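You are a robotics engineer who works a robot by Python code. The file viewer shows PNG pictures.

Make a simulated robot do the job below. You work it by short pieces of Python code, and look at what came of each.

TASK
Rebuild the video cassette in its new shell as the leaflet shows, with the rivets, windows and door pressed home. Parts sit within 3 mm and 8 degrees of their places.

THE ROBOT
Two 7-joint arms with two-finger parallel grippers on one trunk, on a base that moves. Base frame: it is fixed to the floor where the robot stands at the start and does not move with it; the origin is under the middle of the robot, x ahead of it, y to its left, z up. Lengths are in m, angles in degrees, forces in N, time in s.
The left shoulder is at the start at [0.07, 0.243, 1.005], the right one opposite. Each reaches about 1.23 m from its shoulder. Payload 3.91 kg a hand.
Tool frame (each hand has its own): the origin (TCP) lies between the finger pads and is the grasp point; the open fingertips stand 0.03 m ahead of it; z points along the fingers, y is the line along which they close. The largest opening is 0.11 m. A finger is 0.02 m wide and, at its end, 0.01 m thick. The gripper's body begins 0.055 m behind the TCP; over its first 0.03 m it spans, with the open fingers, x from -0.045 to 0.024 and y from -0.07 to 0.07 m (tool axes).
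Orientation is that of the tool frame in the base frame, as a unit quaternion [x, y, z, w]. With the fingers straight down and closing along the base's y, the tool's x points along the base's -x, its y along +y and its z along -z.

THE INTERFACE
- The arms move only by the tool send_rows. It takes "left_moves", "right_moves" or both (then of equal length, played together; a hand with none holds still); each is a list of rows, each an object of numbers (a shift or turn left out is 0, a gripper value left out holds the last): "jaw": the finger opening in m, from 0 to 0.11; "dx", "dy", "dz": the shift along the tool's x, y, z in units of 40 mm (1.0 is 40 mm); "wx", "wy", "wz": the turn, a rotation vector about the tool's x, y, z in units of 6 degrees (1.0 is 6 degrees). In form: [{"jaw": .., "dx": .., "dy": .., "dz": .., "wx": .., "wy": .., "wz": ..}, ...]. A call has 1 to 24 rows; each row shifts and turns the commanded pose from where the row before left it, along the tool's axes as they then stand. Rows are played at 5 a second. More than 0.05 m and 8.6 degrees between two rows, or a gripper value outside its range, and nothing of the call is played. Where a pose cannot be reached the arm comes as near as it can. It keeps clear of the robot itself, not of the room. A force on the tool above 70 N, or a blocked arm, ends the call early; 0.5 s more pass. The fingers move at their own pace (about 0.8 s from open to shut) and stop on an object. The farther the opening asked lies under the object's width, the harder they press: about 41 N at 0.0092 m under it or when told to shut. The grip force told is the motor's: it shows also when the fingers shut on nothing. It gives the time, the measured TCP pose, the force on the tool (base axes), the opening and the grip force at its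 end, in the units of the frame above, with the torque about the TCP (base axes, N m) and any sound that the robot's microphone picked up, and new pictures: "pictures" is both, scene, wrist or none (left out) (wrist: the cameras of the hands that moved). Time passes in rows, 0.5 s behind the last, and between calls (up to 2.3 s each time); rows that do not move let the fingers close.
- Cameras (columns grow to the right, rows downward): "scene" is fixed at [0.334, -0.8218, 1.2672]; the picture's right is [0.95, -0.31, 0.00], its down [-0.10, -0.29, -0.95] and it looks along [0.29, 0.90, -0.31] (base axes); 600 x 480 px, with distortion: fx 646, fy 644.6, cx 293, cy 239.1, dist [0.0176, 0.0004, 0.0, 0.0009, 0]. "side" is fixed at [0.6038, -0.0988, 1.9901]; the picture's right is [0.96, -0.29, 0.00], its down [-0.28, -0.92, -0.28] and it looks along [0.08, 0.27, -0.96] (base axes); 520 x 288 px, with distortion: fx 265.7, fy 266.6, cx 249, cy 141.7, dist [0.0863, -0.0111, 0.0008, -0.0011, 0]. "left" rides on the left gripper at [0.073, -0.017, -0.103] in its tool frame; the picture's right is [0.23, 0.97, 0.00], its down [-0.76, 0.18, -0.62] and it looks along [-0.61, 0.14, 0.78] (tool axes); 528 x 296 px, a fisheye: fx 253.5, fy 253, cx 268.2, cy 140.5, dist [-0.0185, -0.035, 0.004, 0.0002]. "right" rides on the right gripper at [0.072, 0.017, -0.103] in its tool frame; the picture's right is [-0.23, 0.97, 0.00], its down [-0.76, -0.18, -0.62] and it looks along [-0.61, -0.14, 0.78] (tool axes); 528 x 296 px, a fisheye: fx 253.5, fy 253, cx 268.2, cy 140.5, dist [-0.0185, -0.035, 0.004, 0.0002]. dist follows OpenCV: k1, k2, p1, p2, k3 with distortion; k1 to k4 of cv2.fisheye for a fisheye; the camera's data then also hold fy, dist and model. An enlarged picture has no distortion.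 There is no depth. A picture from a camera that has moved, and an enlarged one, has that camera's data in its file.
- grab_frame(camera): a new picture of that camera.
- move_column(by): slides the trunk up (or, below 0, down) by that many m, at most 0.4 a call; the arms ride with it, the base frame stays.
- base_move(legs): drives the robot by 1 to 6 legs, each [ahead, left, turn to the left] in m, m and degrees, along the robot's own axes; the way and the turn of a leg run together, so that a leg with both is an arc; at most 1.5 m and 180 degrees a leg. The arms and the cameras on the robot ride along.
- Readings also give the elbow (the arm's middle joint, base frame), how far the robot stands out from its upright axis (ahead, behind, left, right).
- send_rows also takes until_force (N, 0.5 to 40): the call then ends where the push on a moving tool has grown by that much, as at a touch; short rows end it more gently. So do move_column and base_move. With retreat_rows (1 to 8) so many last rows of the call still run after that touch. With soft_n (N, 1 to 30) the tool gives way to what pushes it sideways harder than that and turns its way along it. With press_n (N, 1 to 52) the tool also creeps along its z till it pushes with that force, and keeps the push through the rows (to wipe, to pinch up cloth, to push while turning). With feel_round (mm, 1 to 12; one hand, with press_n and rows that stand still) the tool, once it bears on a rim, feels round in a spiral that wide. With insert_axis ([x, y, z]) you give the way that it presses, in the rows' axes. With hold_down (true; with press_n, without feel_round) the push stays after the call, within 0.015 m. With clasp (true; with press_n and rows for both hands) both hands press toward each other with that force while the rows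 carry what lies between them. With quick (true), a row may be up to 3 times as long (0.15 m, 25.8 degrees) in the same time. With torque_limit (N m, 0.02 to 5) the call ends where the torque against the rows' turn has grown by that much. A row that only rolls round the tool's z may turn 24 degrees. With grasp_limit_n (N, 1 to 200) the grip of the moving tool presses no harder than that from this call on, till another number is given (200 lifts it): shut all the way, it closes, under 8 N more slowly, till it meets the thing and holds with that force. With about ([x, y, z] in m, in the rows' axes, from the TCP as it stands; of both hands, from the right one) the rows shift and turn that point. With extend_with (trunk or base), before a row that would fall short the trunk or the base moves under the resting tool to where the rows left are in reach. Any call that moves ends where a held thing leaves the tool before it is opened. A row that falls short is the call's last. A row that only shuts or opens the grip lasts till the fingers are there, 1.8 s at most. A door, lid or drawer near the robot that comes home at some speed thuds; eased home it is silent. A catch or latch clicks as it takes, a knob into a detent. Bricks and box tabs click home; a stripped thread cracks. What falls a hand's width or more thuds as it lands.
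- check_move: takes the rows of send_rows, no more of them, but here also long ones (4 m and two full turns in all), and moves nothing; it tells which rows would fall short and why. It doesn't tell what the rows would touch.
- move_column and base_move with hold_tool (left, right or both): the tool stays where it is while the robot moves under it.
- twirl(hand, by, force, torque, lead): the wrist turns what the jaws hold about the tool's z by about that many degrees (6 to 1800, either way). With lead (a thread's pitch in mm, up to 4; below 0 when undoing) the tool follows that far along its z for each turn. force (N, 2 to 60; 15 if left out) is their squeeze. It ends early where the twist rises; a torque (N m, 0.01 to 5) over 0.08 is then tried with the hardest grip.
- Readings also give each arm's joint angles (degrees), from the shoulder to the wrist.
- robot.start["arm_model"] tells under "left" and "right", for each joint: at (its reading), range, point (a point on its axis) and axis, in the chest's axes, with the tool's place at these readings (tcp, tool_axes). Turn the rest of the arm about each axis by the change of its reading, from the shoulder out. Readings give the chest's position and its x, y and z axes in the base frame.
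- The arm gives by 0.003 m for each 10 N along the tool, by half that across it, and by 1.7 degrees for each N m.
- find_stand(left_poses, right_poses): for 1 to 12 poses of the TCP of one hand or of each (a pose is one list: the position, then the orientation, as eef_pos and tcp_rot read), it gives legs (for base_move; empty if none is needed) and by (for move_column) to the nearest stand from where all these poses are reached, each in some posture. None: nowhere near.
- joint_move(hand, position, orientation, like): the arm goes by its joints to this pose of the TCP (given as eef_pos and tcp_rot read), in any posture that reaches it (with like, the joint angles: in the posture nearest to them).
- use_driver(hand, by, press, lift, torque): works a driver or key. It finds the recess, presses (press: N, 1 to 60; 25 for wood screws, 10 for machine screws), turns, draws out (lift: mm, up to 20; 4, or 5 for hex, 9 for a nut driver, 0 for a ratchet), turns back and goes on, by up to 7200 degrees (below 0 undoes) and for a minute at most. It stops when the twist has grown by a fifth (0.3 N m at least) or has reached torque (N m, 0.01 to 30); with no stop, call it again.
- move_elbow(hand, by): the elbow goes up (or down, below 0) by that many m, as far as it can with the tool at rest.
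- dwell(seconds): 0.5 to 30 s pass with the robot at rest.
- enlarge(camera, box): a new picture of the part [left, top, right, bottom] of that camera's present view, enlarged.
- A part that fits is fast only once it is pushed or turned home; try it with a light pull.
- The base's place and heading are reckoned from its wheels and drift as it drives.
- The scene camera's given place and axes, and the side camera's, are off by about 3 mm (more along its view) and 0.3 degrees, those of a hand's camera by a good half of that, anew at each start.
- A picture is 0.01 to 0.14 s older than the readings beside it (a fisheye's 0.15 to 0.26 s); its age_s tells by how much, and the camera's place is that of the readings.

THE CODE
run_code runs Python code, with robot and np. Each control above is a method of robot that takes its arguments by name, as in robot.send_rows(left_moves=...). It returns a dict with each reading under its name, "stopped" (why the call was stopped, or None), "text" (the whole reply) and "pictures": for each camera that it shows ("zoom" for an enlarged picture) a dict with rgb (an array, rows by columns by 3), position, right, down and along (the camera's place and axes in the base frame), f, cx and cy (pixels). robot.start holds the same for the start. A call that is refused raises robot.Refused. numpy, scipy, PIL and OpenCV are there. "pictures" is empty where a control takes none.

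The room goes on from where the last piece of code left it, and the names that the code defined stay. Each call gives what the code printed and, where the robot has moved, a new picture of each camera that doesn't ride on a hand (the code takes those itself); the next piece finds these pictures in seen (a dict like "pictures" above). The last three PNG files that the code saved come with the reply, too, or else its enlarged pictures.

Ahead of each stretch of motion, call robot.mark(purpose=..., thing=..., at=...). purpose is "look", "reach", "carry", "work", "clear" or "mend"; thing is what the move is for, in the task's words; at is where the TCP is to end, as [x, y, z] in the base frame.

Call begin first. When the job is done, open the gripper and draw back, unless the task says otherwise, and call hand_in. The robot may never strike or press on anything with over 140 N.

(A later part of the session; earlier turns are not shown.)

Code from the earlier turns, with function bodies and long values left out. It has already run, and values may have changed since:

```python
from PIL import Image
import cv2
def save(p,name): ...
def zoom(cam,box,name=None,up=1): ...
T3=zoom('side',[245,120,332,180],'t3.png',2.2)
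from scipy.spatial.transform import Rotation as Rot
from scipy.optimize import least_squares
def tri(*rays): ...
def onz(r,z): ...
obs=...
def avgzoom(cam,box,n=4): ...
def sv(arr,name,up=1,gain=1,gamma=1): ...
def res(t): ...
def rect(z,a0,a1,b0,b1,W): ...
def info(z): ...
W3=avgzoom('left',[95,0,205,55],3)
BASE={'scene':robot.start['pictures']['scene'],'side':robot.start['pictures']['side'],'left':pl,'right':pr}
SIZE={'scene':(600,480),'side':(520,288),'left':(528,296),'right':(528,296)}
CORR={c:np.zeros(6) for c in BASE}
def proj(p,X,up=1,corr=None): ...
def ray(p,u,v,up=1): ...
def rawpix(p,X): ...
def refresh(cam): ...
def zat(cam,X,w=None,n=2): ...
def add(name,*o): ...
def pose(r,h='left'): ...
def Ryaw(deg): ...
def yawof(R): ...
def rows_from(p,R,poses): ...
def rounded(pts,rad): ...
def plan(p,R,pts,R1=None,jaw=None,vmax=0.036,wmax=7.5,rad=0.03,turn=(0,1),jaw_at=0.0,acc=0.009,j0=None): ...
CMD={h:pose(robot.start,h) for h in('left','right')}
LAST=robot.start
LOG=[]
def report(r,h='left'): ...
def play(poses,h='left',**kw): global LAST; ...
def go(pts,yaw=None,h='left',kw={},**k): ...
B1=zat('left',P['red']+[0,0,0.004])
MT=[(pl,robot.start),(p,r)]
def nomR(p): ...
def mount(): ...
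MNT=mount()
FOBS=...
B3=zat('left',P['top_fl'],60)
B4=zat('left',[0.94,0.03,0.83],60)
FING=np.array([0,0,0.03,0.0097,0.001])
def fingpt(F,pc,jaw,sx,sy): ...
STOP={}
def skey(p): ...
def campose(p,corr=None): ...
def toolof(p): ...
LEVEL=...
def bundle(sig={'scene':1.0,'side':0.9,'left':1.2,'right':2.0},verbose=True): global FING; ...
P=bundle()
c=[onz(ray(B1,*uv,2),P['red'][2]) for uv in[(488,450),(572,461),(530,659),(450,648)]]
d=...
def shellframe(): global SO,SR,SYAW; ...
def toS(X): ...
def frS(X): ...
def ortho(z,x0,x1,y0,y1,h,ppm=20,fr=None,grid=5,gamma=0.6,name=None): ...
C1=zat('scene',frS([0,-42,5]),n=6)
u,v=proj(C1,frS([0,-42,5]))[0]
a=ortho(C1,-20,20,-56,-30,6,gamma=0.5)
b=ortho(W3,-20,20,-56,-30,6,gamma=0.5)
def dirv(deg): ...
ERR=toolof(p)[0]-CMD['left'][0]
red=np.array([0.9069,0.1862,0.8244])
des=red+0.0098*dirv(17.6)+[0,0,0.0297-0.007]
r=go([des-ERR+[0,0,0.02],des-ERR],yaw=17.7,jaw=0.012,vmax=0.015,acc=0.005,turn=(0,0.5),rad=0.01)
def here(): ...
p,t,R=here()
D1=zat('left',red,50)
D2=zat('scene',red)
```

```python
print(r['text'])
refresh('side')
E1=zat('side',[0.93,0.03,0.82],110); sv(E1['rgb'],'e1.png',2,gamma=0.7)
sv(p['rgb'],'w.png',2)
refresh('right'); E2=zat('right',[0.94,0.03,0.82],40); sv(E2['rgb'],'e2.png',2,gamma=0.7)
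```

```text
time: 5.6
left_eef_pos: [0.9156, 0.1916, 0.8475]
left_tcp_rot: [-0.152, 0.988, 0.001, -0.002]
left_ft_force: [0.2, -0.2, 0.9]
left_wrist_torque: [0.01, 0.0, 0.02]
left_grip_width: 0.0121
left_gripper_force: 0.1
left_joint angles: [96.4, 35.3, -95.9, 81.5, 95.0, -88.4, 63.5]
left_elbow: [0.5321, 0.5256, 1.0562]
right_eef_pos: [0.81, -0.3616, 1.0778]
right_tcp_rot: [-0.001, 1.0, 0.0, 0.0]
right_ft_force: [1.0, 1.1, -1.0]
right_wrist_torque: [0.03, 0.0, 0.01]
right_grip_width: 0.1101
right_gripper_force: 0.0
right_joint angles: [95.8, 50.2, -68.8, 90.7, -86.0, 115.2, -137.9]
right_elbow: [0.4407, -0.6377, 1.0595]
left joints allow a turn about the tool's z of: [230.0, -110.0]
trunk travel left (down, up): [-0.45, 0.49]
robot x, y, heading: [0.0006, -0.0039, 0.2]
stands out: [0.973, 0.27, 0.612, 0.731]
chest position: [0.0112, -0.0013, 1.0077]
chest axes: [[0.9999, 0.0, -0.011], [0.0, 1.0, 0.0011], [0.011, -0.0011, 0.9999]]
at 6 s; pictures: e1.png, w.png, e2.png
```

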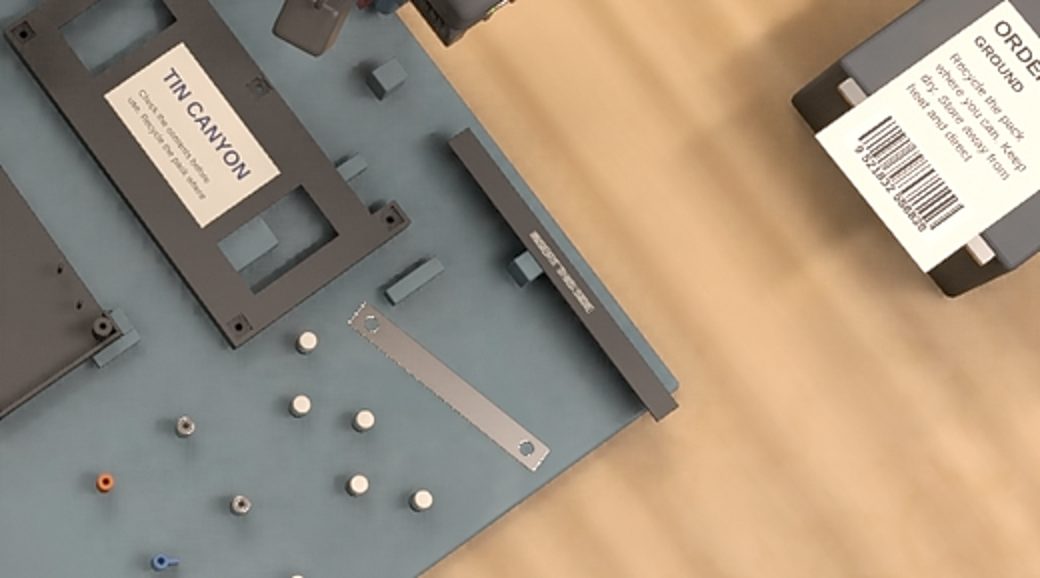

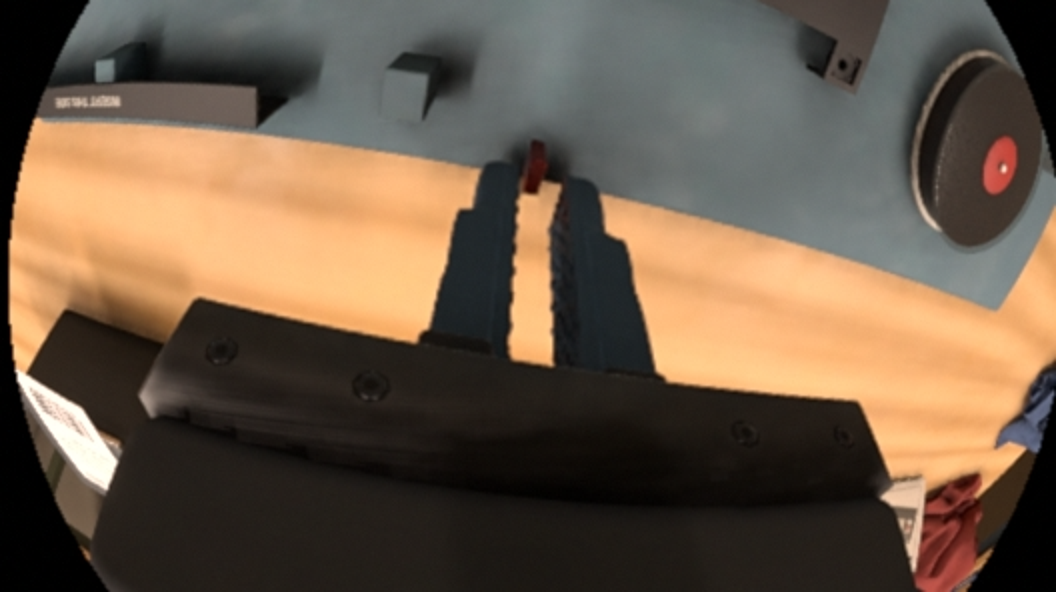

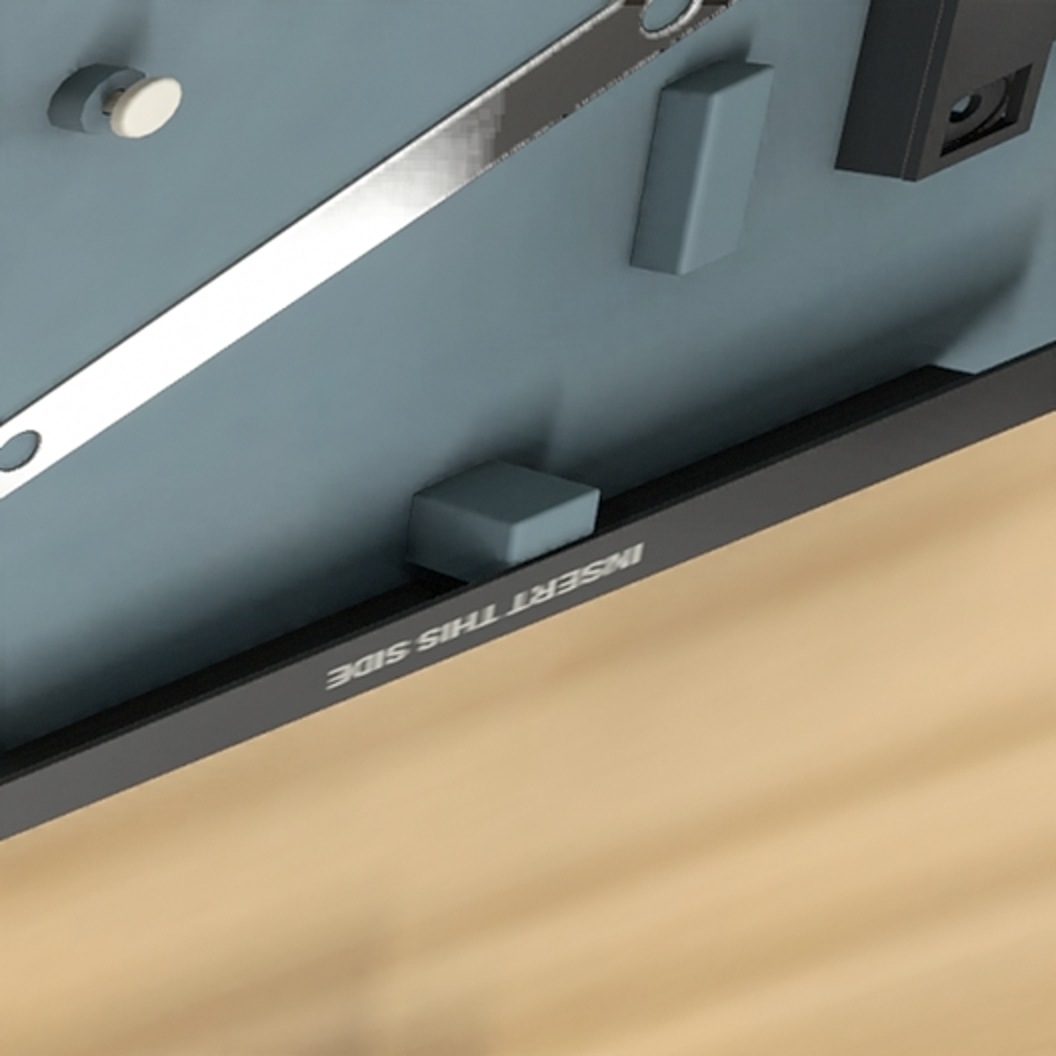

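```python
for uv in[(449,143),(469,128),(658,421),(678,405)]: print(onz(ray(E1,*uv,2),0.8302))
print('door nl',tri(ray(E1,449,143,2),ray(D2,931,636,2)),'fl',tri(ray(E1,469,128,2),ray(D2,991,615,2)))
c=[onz(ray(D1,*uv,2),0.8244) for uv in[(548,378),(666,400),(594,672),(477,649)]]; print(np.mean(c,0),R.T@(np.mean(c,0)-t)*1000)
print('fingers',[R.T@(onz(ray(D1,*uv,2),t[2]-0.0297)-t)*1000 for uv in[(451,426),(813,506)]])
print(proj(D2,[fingpt(FING,p,.0121,1,1)],2),proj(D2,[fingpt(FING,p,.0121,1,-1)],2))
for q in plan(LOG[0][0][0],LOG[0][0][1],[des-ERR+[0,0,0.02],des-ERR],Ryaw(17.7),jaw=0.012,vmax=0.015,acc=0.005,turn=(0,0.5),rad=0.01): print(q[0],yawof(q[1]))
```

```text
[0.9155 0.1041 0.8302]
[0.927  0.1081 0.8302]
[ 0.9616 -0.0464  0.8302]
[ 0.9731 -0.0423  0.8302]
door nl (array([0.9151, 0.1043, 0.8299]), [np.float64(0.5479747752819832), np.float64(0.5479747752819157)]) fl (array([0.9268, 0.1083, 0.8301]), [np.float64(0.2635399669793524), np.float64(0.26353996697916)])
[0.9061 0.1871 0.8244] [10.497  -2.5885 22.4573]
fingers [array([ 9.8328, -6.846 , 29.6839]), array([ 9.7285,  6.599 , 29.7477])]
[[553.2515 503.7772]] [[618.6885 530.9512]]
[0.9088 0.1858 0.8868] 15.410198436777833
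[0.9116 0.1874 0.8798] 16.32537473302334
[0.9153 0.1895 0.8689] 17.696616541353386
[0.9169 0.1904 0.8575] 17.700000000000003
[0.9169 0.1904 0.8497] 17.700000000000003
[0.9169 0.1904 0.8462] 17.700000000000003
at 6 s; pictures: none, as the robot has not moved
```

```python
def shift(d,n=2,jaw=None,h='left',dyaw=0,**kw):
    p_,R_=CMD[h]; d=np.array(d,float)
    return play([(p_+d*k/n,Rot.from_euler('z',dyaw*k/n,degrees=True).as_matrix()@R_,jaw) for k in range(1,n+1)],h,**kw)
robot.mark(purpose='reach',thing='red lever',at=list(t+R@[0.0007,-0.0026,0]))
r=shift(R@[0.0007,-0.0026,0],2)
p,t,R=here()
D1=zat('left',red,50); sv(D1['rgb'],'d1.png',2,gamma=0.7)
```

```text
t 6.3 stop None | tcp [0.9158 0.1876 0.8473] tip z 0.8173 yaw 17.5 tilt [-0.15  0.21] | -cmd [-1.2 -0.1  1.1] | F [-0.2, -0.6, 0.5] jaw 0.0121 0.0
    left joints allow a turn about the tool's z of: [230.0, -110.0]
tool(cam) [0.9153 0.1893 0.847 ] yaw 17.52 tilt [-0.15  0.19] -cmd [-1.7  1.6  0.8] -read [-0.5  1.7 -0.3]
at 6 s; pictures: scene, side, d1.png
```

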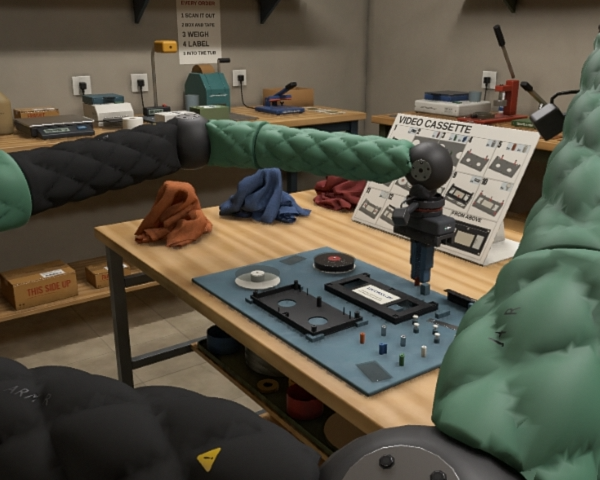

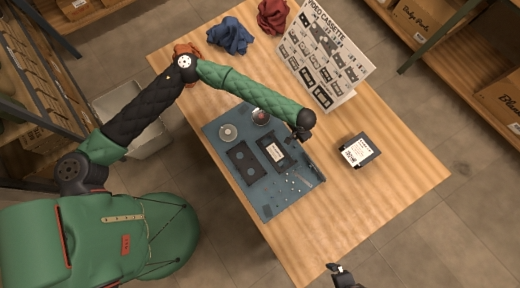

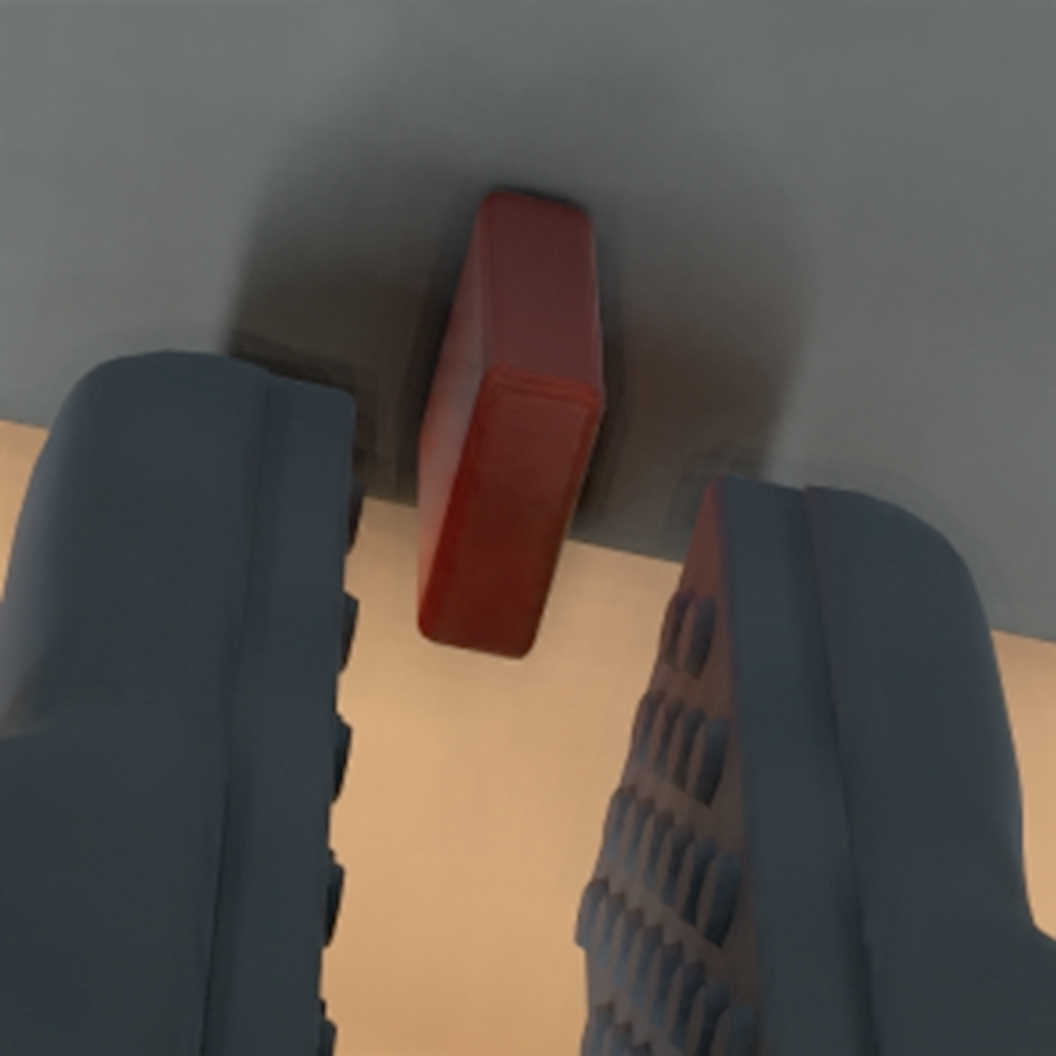

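```python
c=[onz(ray(D1,*uv,2),0.8244) for uv in[(486,366),(604,388),(530,661),(414,637)]]; print(np.mean(c,0),R.T@(np.mean(c,0)-t)*1000)
LAST=robot.dwell(seconds=0.5); report(LAST)
p,t,R=here()
D1b=zat('left',red,50); sv(D1b['rgb'],'d1.png',2,gamma=0.7); print(D1b['age_s'],D1['cx'],D1b['cx'],D1['cy'],D1b['cy'])
```

```text
[0.9062 0.1852 0.8244] [ 9.8889 -1.2332 22.653 ]
t 6.8 stop None | tcp [0.9158 0.1877 0.8471] tip z 0.8171 yaw 17.5 tilt [-0.24  0.08] | -cmd [-1.2  0.   0.9] | F [0.3, -0.6, -0.2] jaw 0.0121 0.0
tool(cam) [0.9153 0.1894 0.8469] yaw 17.52 tilt [-0.16  0.18] -cmd [-1.7  1.7  0.7] -read [-0.5  1.7 -0.2]
0.214 241.5 249.1 651.9 651.9
at 7 s; pictures: scene, side, d1.png
```

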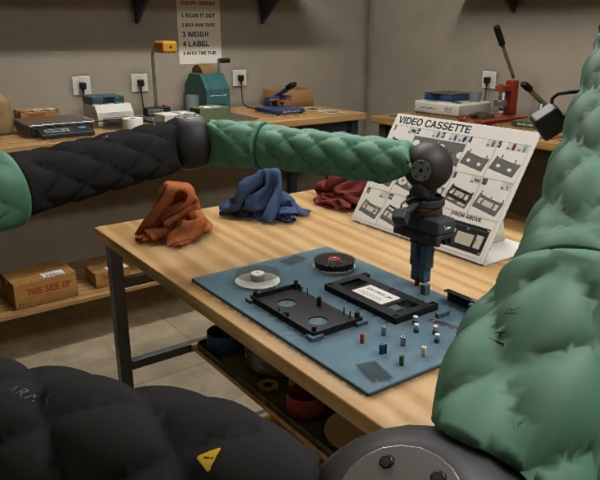

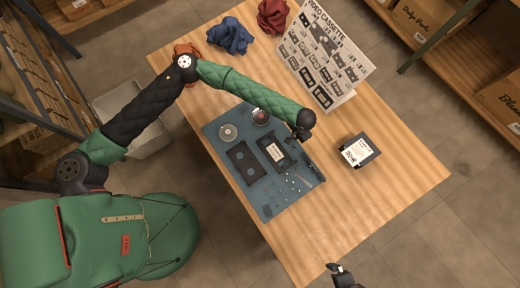

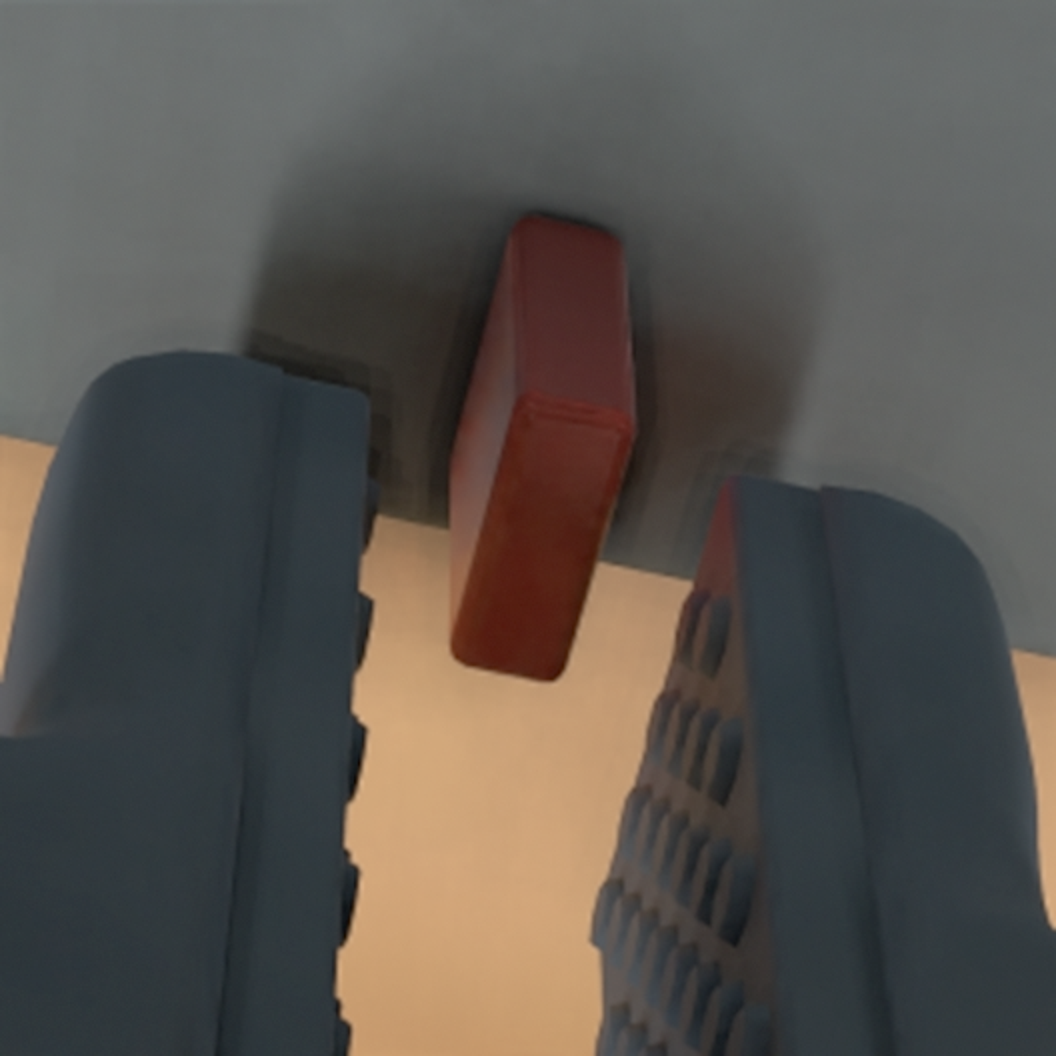

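```python
c=[onz(ray(D1b,*uv,2),0.8244) for uv in[(517,389),(635,412),(562,684),(446,660)]]; rel=R.T@(np.mean(c,0)-t); print(rel*1000)
def still(n,jaw=None,h='left'): return [(CMD[h][0].copy(),CMD[h][1].copy(),jaw) for _ in range(n)]
def hold(q,n,jaw=None): return [(q[0],q[1],jaw) for _ in range(n)]
q=(CMD['left'][0]+R@[rel[0]-0.010,rel[1],0],CMD['left'][1],None)
robot.mark(purpose='reach',thing='red lever',at=list(q[0]))
r=play([q]+hold(q,1)+hold(q,3,0.0012))
p,t,R=here()
D3=zat('left',red,50); sv(D3['rgb'],'d3.png',2,gamma=0.7)
D4=zat('scene',red); sv(D4['rgb'],'d4.png',2,gamma=0.7)
```

```text
[ 9.208  -0.4903 22.5413]
t 8.2 stop None | tcp [0.9167 0.1876 0.8471] tip z 0.8171 yaw 17.5 tilt [-0.26  0.19] | -cmd [-1.2  0.1  0.9] | F [-0.1, 0.0, 0.5] jaw 0.0032 41.2
    left joints allow a turn about the tool's z of: [230.0, -110.0]
tool(cam) [0.9172 0.1862 0.8472] yaw 17.47 tilt [-0.18  0.36] -cmd [-0.7 -1.3  1. ] -read [ 0.5 -1.4  0.1]
at 8 s; pictures: scene, side, d3.png, d4.png
```

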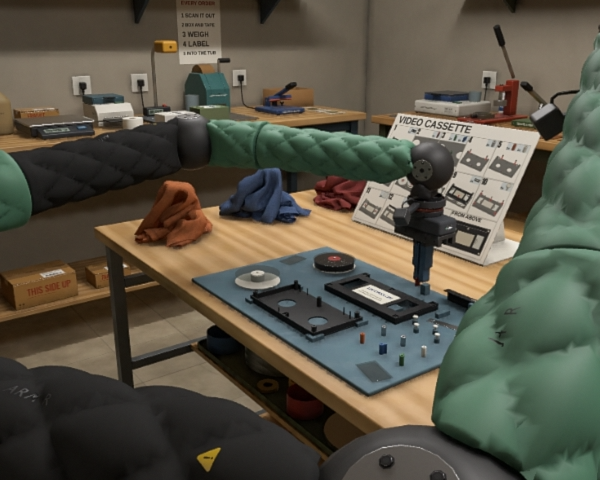

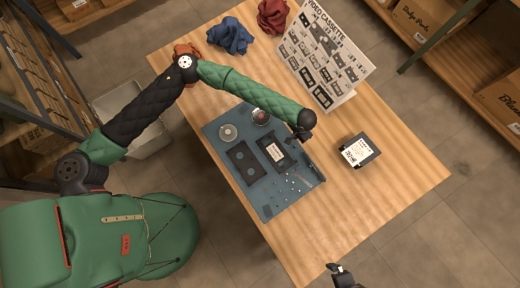

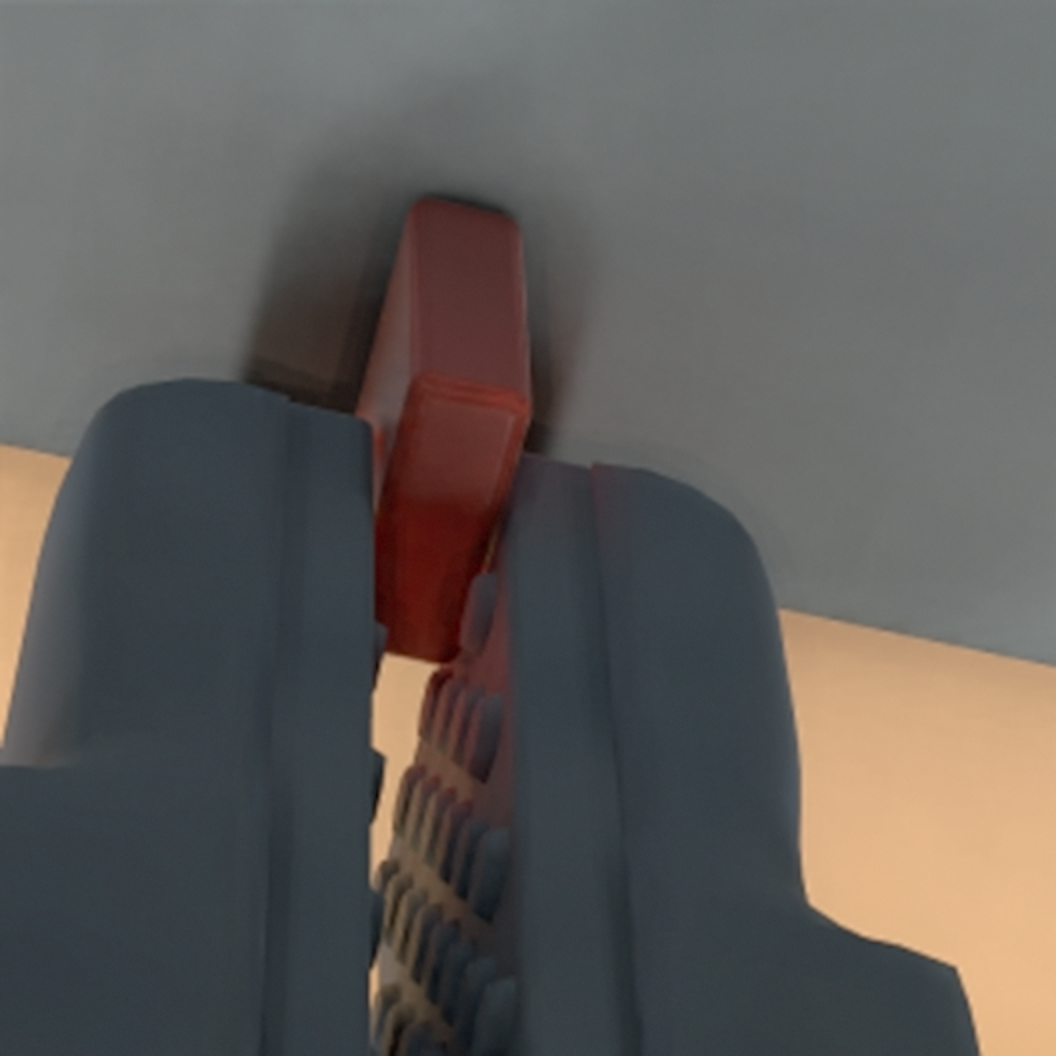

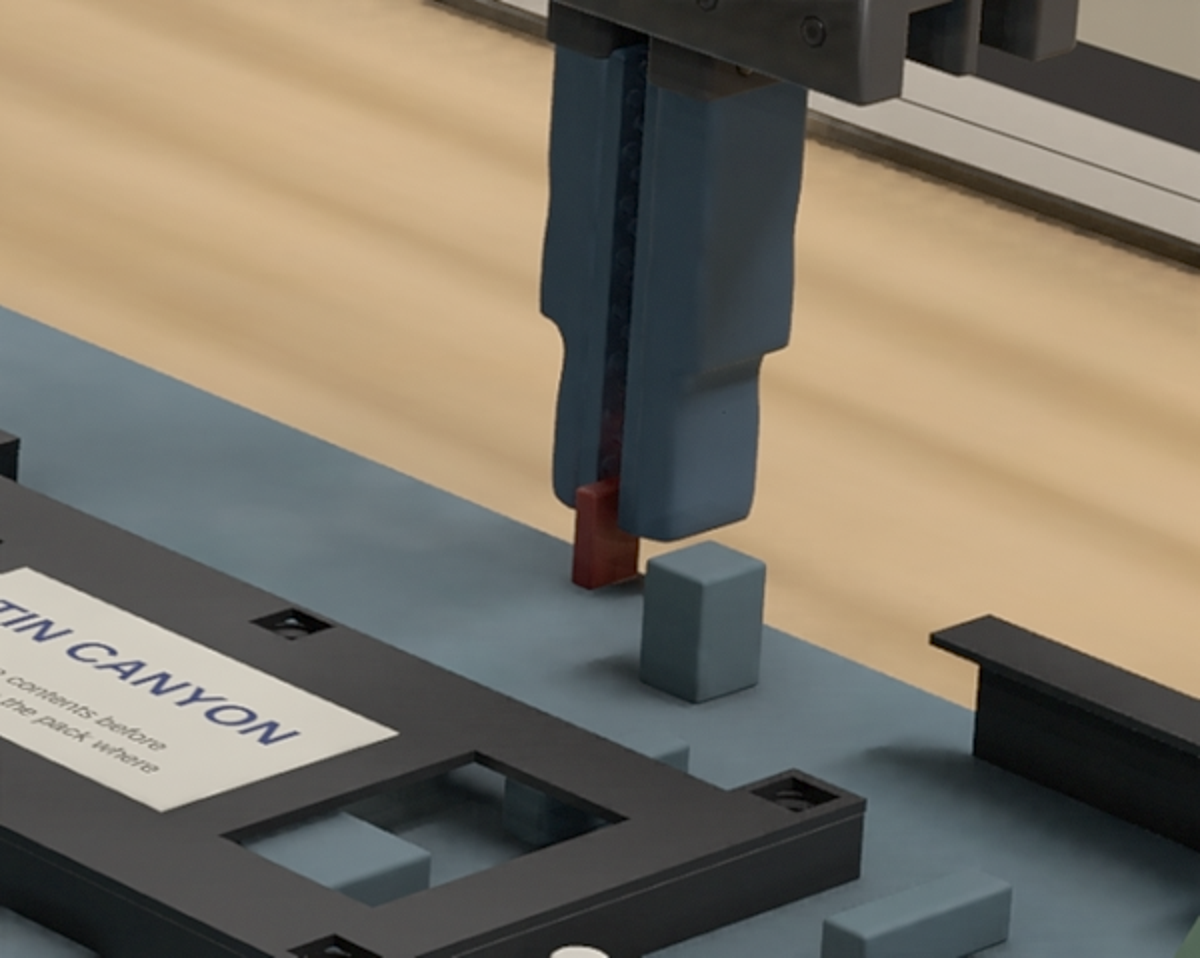

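```python
ERR=np.array([-0.001,0.0,0.0008])
slot=frS([0,-41.05+10,13+8.3+29.7]); c0=CMD['left'][0]; e=slot-ERR
robot.mark(purpose='carry',thing='red lever',at=list(frS([0,-31,38])))
ps=plan(*CMD['left'],[[c0[0],c0[1],0.895],[e[0],e[1],0.895],e],Ryaw(SYAW+0.15),vmax=0.03,acc=0.005,rad=0.03)
r=play(ps+hold(ps[-1],2))
p,t,R=here()
F1=zat('left',frS([0,-41,8]),60); sv(F1['rgb'],'f1.png',2,gamma=0.6)
F2=zat('scene',frS([0,-41,15])); sv(F2['rgb'],'f2.png',2,gamma=0.6)
```

```text
t 12.1 stop None | tcp [0.6364 0.1288 0.8636] tip z 0.8336 yaw 17.5 tilt [-0.26  0.19] | -cmd [ 0.1 -0.5  2. ] | F [0.0, -0.8, 0.2] jaw 0.0032 41.0
    left joints allow a turn about the tool's z of: [260.0, -80.0]
tool(cam) [0.6345 0.1276 0.8636] yaw 17.48 tilt [-0.28  0.17] -cmd [-1.7 -1.7  2. ] -read [-1.9 -1.2 -0. ]
at 12 s; pictures: scene, side, f1.png, f2.png
```

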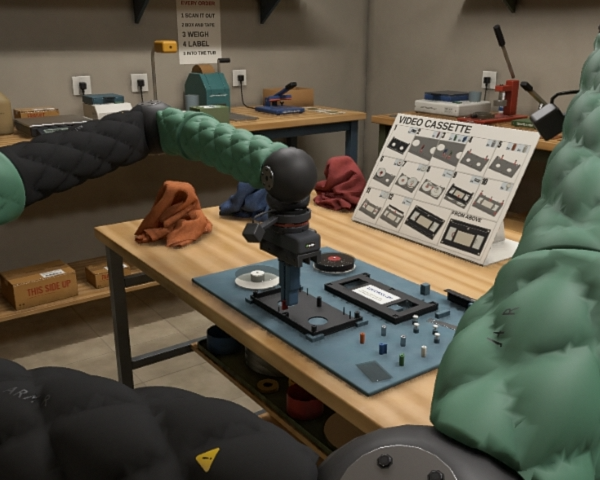

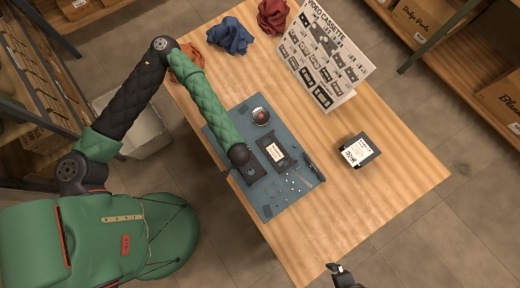

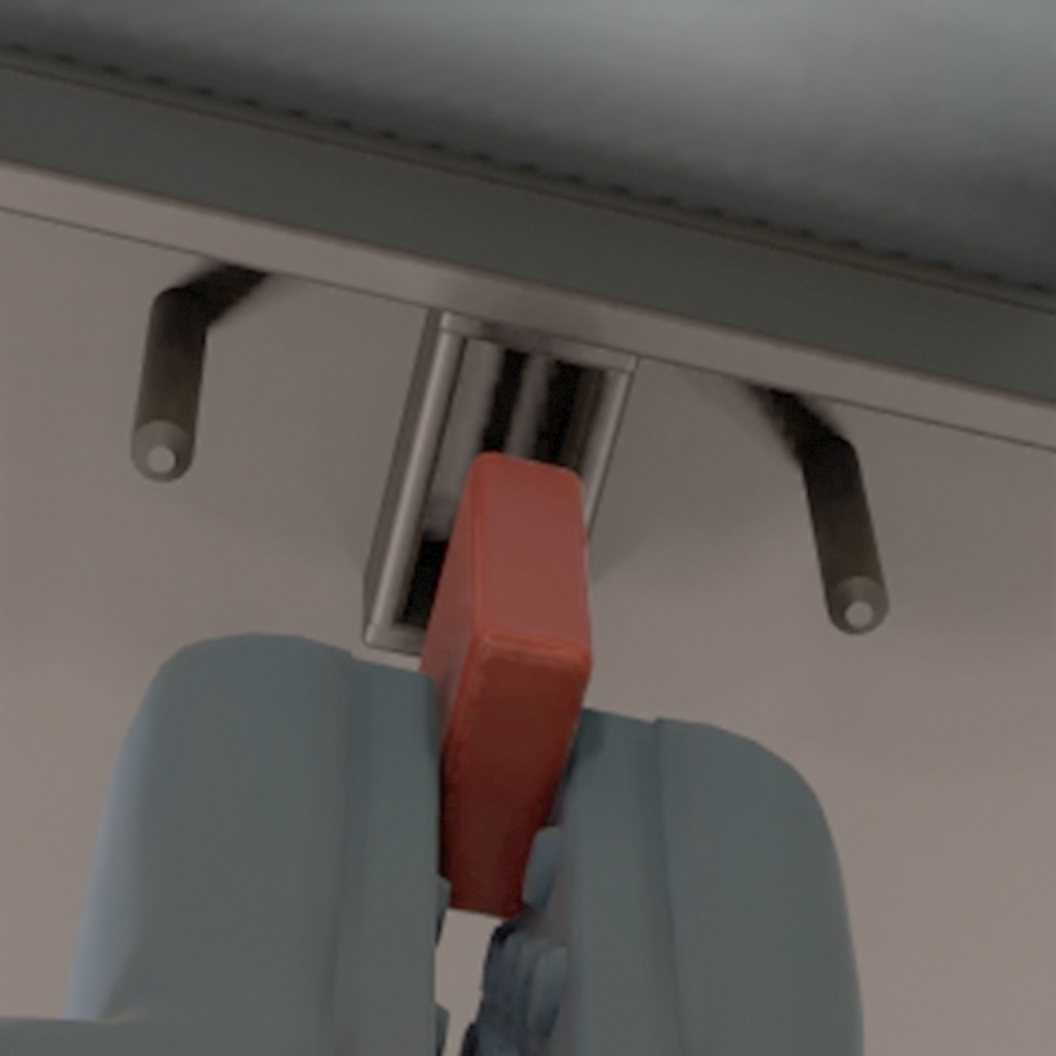

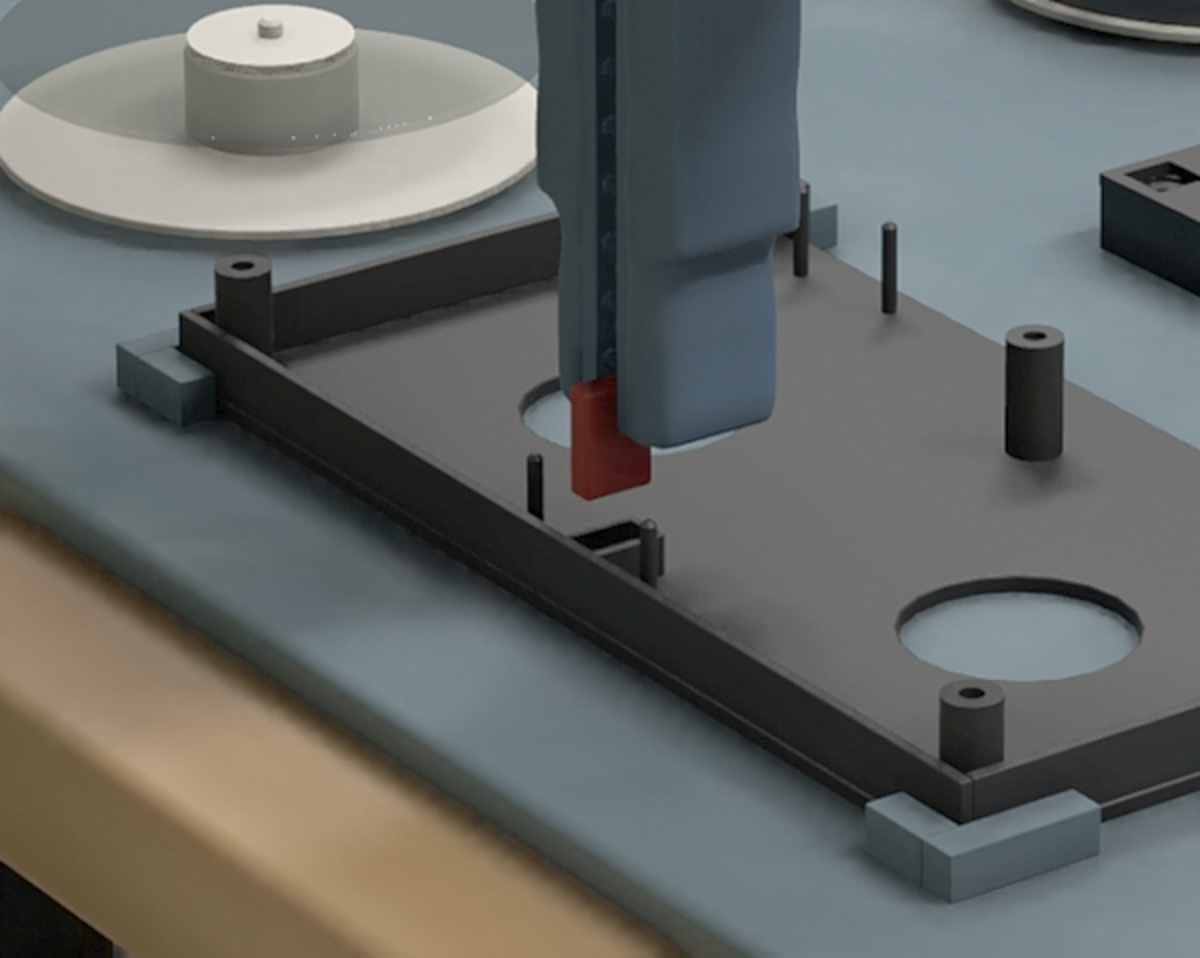

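```python
def boxof(cam,X,w):
    W,H=SIZE[cam]; u,v=rawpix(BASE[cam],X); h=w*H/W if cam in('scene','side') else w
    l=np.clip(u-w/2,0,W-w);t=np.clip(v-h/2,0,H-h); return [round(l),round(t),round(l+w),round(t+h)]
def zb(cam,box,n=2):
    z=avgzoom(cam,box,n); z['cam']=cam; return z
def gray(z): return np.asarray(z['rgb'],np.float32).mean(2)
def track(z0,uv,z1,up=2,hw=14,sr=60):
    u,v=int(round(uv[0]/up)),int(round(uv[1]/up)); a=gray(z0)[v-hw:v+hw+1,u-hw:u+hw+1]; G=gray(z1)
    x0,y0=max(u-hw-sr,0),max(v-hw-sr,0); m=cv2.matchTemplate(G[y0:v+hw+sr,x0:u+hw+sr],a,cv2.TM_CCOEFF_NORMED)
    j,i=np.unravel_index(m.argmax(),m.shape); sub=lambda l,c,r:0.5*(l-r)/(l-2*c+r)
    di=sub(*m[j,i-1:i+2]) if 0<i<m.shape[1]-1 else 0; dj=sub(*m[j-1:j+2,i]) if 0<j<m.shape[0]-1 else 0
    return np.array([uv[0]+(x0+i+di+hw-u)*up,uv[1]+(y0+j+dj+hw-v)*up]),m.max()
bx=boxof('left',frS([0,-41,8]),60); bs=boxof('scene',frS([0,-41,15]),96)
for i in range(2):
    LAST=robot.dwell(seconds=0.5); report(LAST); p,t,R=here(); G1=zb('left',bx); G2=zb('scene',bs)
    print(track(F1,(161,459),G1),track(F1,(859,614),G1),track(F2,(600,490),G2,hw=10,sr=6))
```

```text
t 12.6 stop None | tcp [0.6363 0.1289 0.8639] tip z 0.8339 yaw 17.5 tilt [-0.26  0.19] | -cmd [ 0.  -0.4  2.3] | F [0.6, 0.4, 0.0] jaw 0.0032 40.9
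tool(cam) [0.6345 0.1276 0.8638] yaw 17.48 tilt [-0.25  0.17] -cmd [-1.8 -1.6  2.2] -read [-1.8 -1.3 -0.1]
(array([166.051 , 448.5418]), np.float32(0.9857597)) (array([864.1117, 604.0203]), np.float32(0.9904112)) (array([599.8922, 488.1505]), np.float32(0.9978807))
t 13.1 stop None | tcp [0.6363 0.1289 0.8639] tip z 0.8339 yaw 17.5 tilt [-0.26  0.19] | -cmd [ 0.  -0.4  2.3] | F [0.0, -0.9, 0.0] jaw 0.0032 40.7
tool(cam) [0.6346 0.1276 0.8638] yaw 17.48 tilt [-0.25  0.17] -cmd [-1.7 -1.6  2.2] -read [-1.7 -1.3 -0.1]
(array([166.7017, 444.9613]), np.float32(0.99279904)) (array([865.0513, 600.3967]), np.float32(0.9942381)) (array([599.5983, 487.9449]), np.float32(0.9978065))
at 13 s; pictures: scene, side, 128_zoom.png, 129_zoom.png, 130_zoom.png
```

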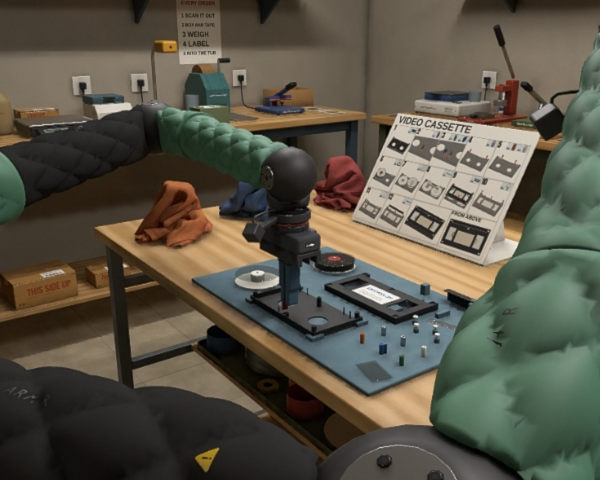

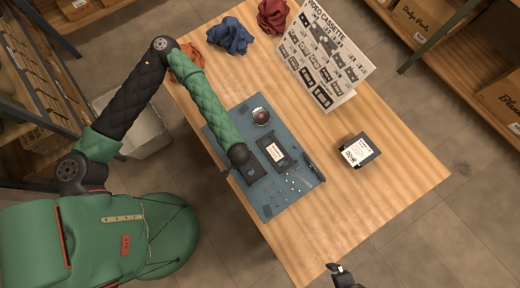

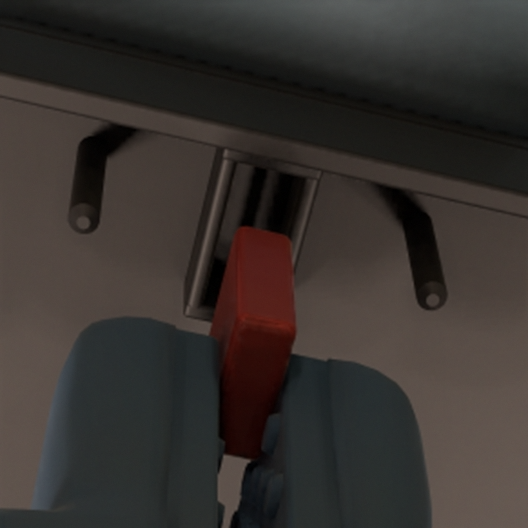

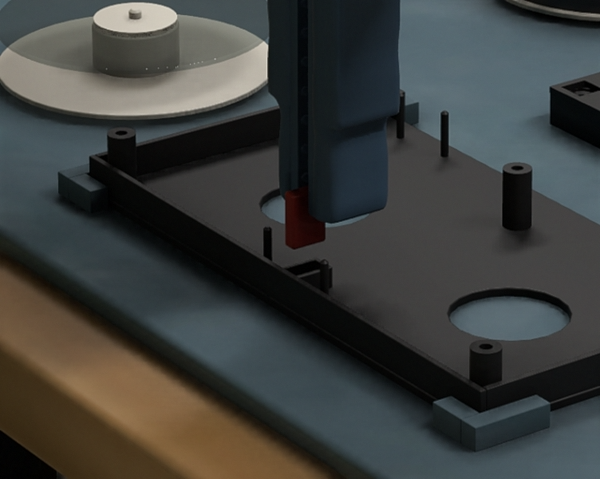

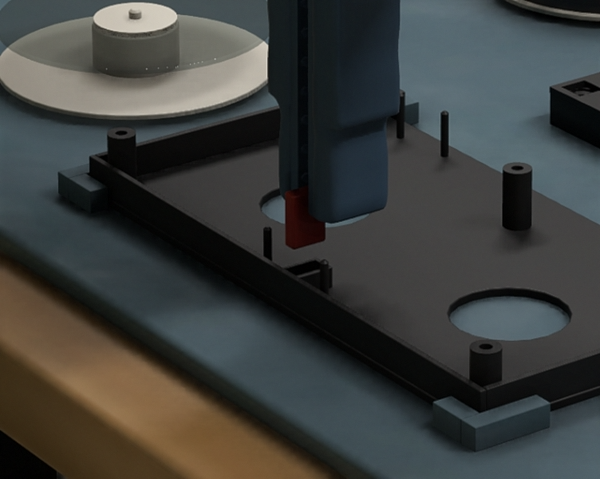

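```python
def locate(pts,up=2,verbose=True):
    # pts: (picture, world point, u, v); corrects this stop's camera pose
    k=skey(pts[0][0]); pc=pts[0][0]; pm,Rm=pose(LAST)
    def f(d):
        STOP[k]=d; r=[(proj(z,X,up)[0]-[u,v])/up/1.2 for z,X,u,v in pts]
        t,R=toolof(pc)
        return np.concatenate(r+[d[:3]/0.001,d[3:]/0.002,(t-pm)/0.0007,Rot.from_matrix(R@Rm.T).as_rotvec()/0.002])
    s=least_squares(f,np.zeros(6),x_scale=1e-3); e=f(s.x)
    t,R=toolof(pc)
    if verbose: print('located: shift',(s.x[:3]*1000).round(1),np.degrees(s.x[3:]).round(2),'px',(e[:2*len(pts)]*1.2).round(1),'tool S',toS(t).round(2),'yaw',round(yawof(R),2),'-cmd',((t-CMD['left'][0])*1000).round(1),'-read',((t-pm)*1000).round(1))
    return t,R
def view(z,X,half,scale,lines=(),gamma=0.6,name=None):
    u,v=proj(z,X)[0]; x0,y0=u-half,v-half; n=int(2*half*scale)
    M=np.array([[1/scale,0,x0],[0,1/scale,y0]])
    im=cv2.warpAffine(np.asarray(z['rgb'],np.float32),M,(n,n),flags=cv2.INTER_CUBIC|cv2.WARP_INVERSE_MAP)
    im=(np.clip(im/255,0,1)**gamma*255).astype(np.uint8).copy()
    for L,col in lines:
        q=(proj(z,np.array(L))-[x0,y0])*scale
        cv2.polylines(im,[np.round(q*16).astype(np.int32)],False,col,1,cv2.LINE_AA,4)
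    if name: Image.fromarray(im).save(name)
    return im
def rectS(cx,cy,wx,wy,h): return frS([[cx+a*wx/2,cy+b*wy/2,h] for a,b in((-1,-1),(1,-1),(1,1),(-1,1),(-1,-1))])
def circ(C,r): return np.array(C)+r/1000*np.array([[np.cos(a),np.sin(a),0] for a in np.linspace(0,2*np.pi,49)])
t,R=locate([(G1,P['pinG'],166.7,445),(G1,P['pinB'],865,600.4)])
for uv in[(472,324),(612,358),(400,608),(370,629)]: print('slot',toS(onz(ray(G1,*uv,2),SO[2]+0.0062)).round(2))
for a,b in(((478,450),(588,499)),((582,472),(573,490))):
    x,e=tri(ray(G1,*a,2),ray(G2,*b,2)); print('lever foot',toS(x).round(2),np.round(e,2))
x=toS(t); L=[(rectS(0,-41.05,4.9,11.7,6.2),(0,255,0)),(rectS(x[0],x[1]-10,4.2,11,x[2]-38),(255,255,0)),(rectS(x[0],x[1]-10,4.2,11,x[2]-38+15.3),(255,255,0))]
a=view(G1,frS([0,-42,13]),170,2.5,L);b=view(G2,frS([0,-42,15]),60,850/120,L); Image.fromarray(np.hstack([a,b[:a.shape[0]]])).save('v.png')
```

```text
located: shift [0.9 1.3 0.2] [ 0.04 -0.   -0.01] px [-0.1 -0.6  0.3  0.7] tool S [  0.29 -30.95  52.7 ] yaw 17.47 -cmd [-0.8 -0.2  2.5] -read [-0.9  0.1  0.2]
slot [  2.81 -47.44   6.2 ]
slot [ -2.74 -47.37   6.2 ]
slot [  2.91 -35.46   6.2 ]
slot [  3.88 -34.3    6.2 ]
lever foot [  2.3  -45.54  13.85] [0.17 0.17]
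lever foot [ -1.64 -45.41  13.66] [0.28 0.28]
at 13 s; pictures: v.png
```

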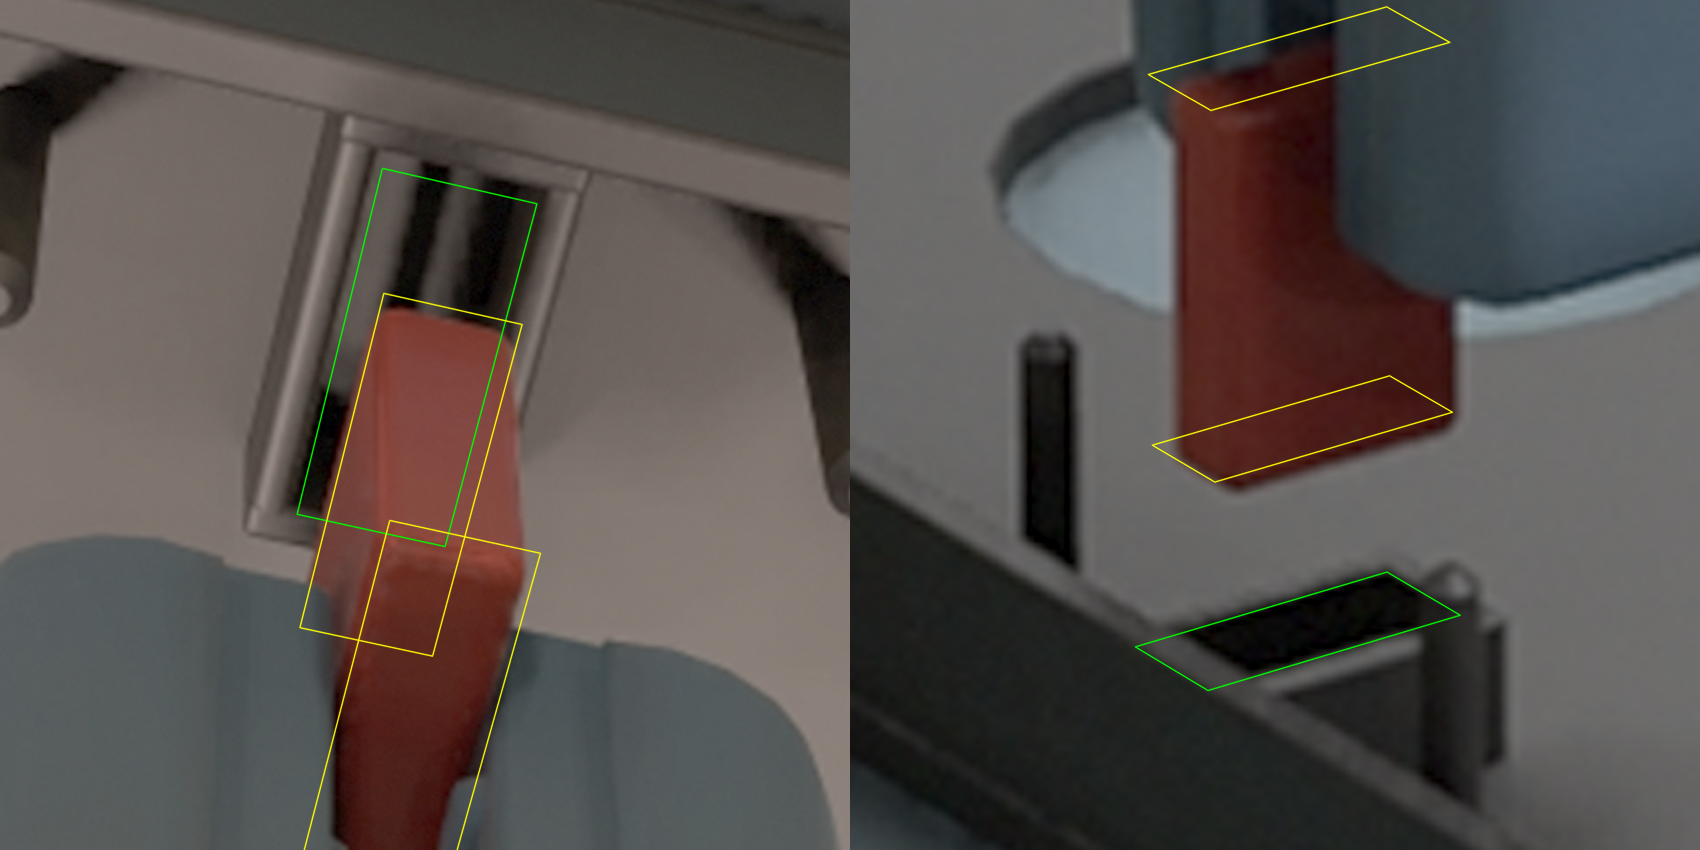

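```python
def dS(d): return SR@np.array(d,float)/1000
def line(*steps,jaw=None,h='left'):
    # steps: (shift in shell axes mm, rows[, jaw]); gives poses
    p_,R_=CMD[h]; out=[]
    for s in steps:
        d=dS(s[0]); j=s[2] if len(s)>2 else jaw
        out+=[(p_+d*k/s[1],R_,j) for k in range(1,s[1]+1)]; p_=p_+d
    return out
robot.mark(purpose='carry',thing='red lever',at=list(frS([0,-31.9,38.5])))
r=play(line(([-0.3,-0.95,-2],1),([0,0,-4.4],2),([0,0,0],3)))
p,t,R=here(); H1=zb('left',bx); H2=zb('scene',bs)
a,b=track(G1,(166.7,445),H1,sr=90),track(G1,(865,600.4),H1,sr=90); print(a,b)
t,R=locate([(H1,P['pinG'],*a[0]),(H1,P['pinB'],*b[0])])
x=toS(t); L=[(rectS(0,-41.35,5.4,12.1,6.2),(0,255,0)),(rectS(x[0],x[1]-9.45,4.1,10.7,x[2]-38.8),(255,255,0))]
a=view(H1,frS([0,-42,9]),170,2.5,L);b=view(H2,frS([0,-42,12]),60,850/120,L); Image.fromarray(np.hstack([a,b[:a.shape[0]]])).save('v.png')
```

```text
t 14.4 stop None | tcp [0.6348 0.1283 0.8566] tip z 0.8266 yaw 17.5 tilt [-0.26  0.19] | -cmd [-0.5 -1.   1.4] | F [0.1, -0.6, 0.3] jaw 0.0032 40.9
    left joints allow a turn about the tool's z of: [260.0, -80.0]
tool(cam) [0.6353 0.1282 0.8572] yaw 17.52 tilt [-0.18  0.32] -cmd [ 0. -1.  2.] -read [ 0.5 -0.1  0.6]
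(array([120.6924, 528.6366]), np.float32(0.98790103)) (array([842.156 , 686.8451]), np.float32(0.9732344))
located: shift [-0.8  1.8  0.4] [-0.01  0.06 -0.02] px [-0.4 -0.6  0.9  0.8] tool S [ -0.89 -31.63  46.11] yaw 17.5 -cmd [-0.8  0.7  2.3] -read [-0.4  1.7  0.9]
at 14 s; pictures: scene, side, v.png
```

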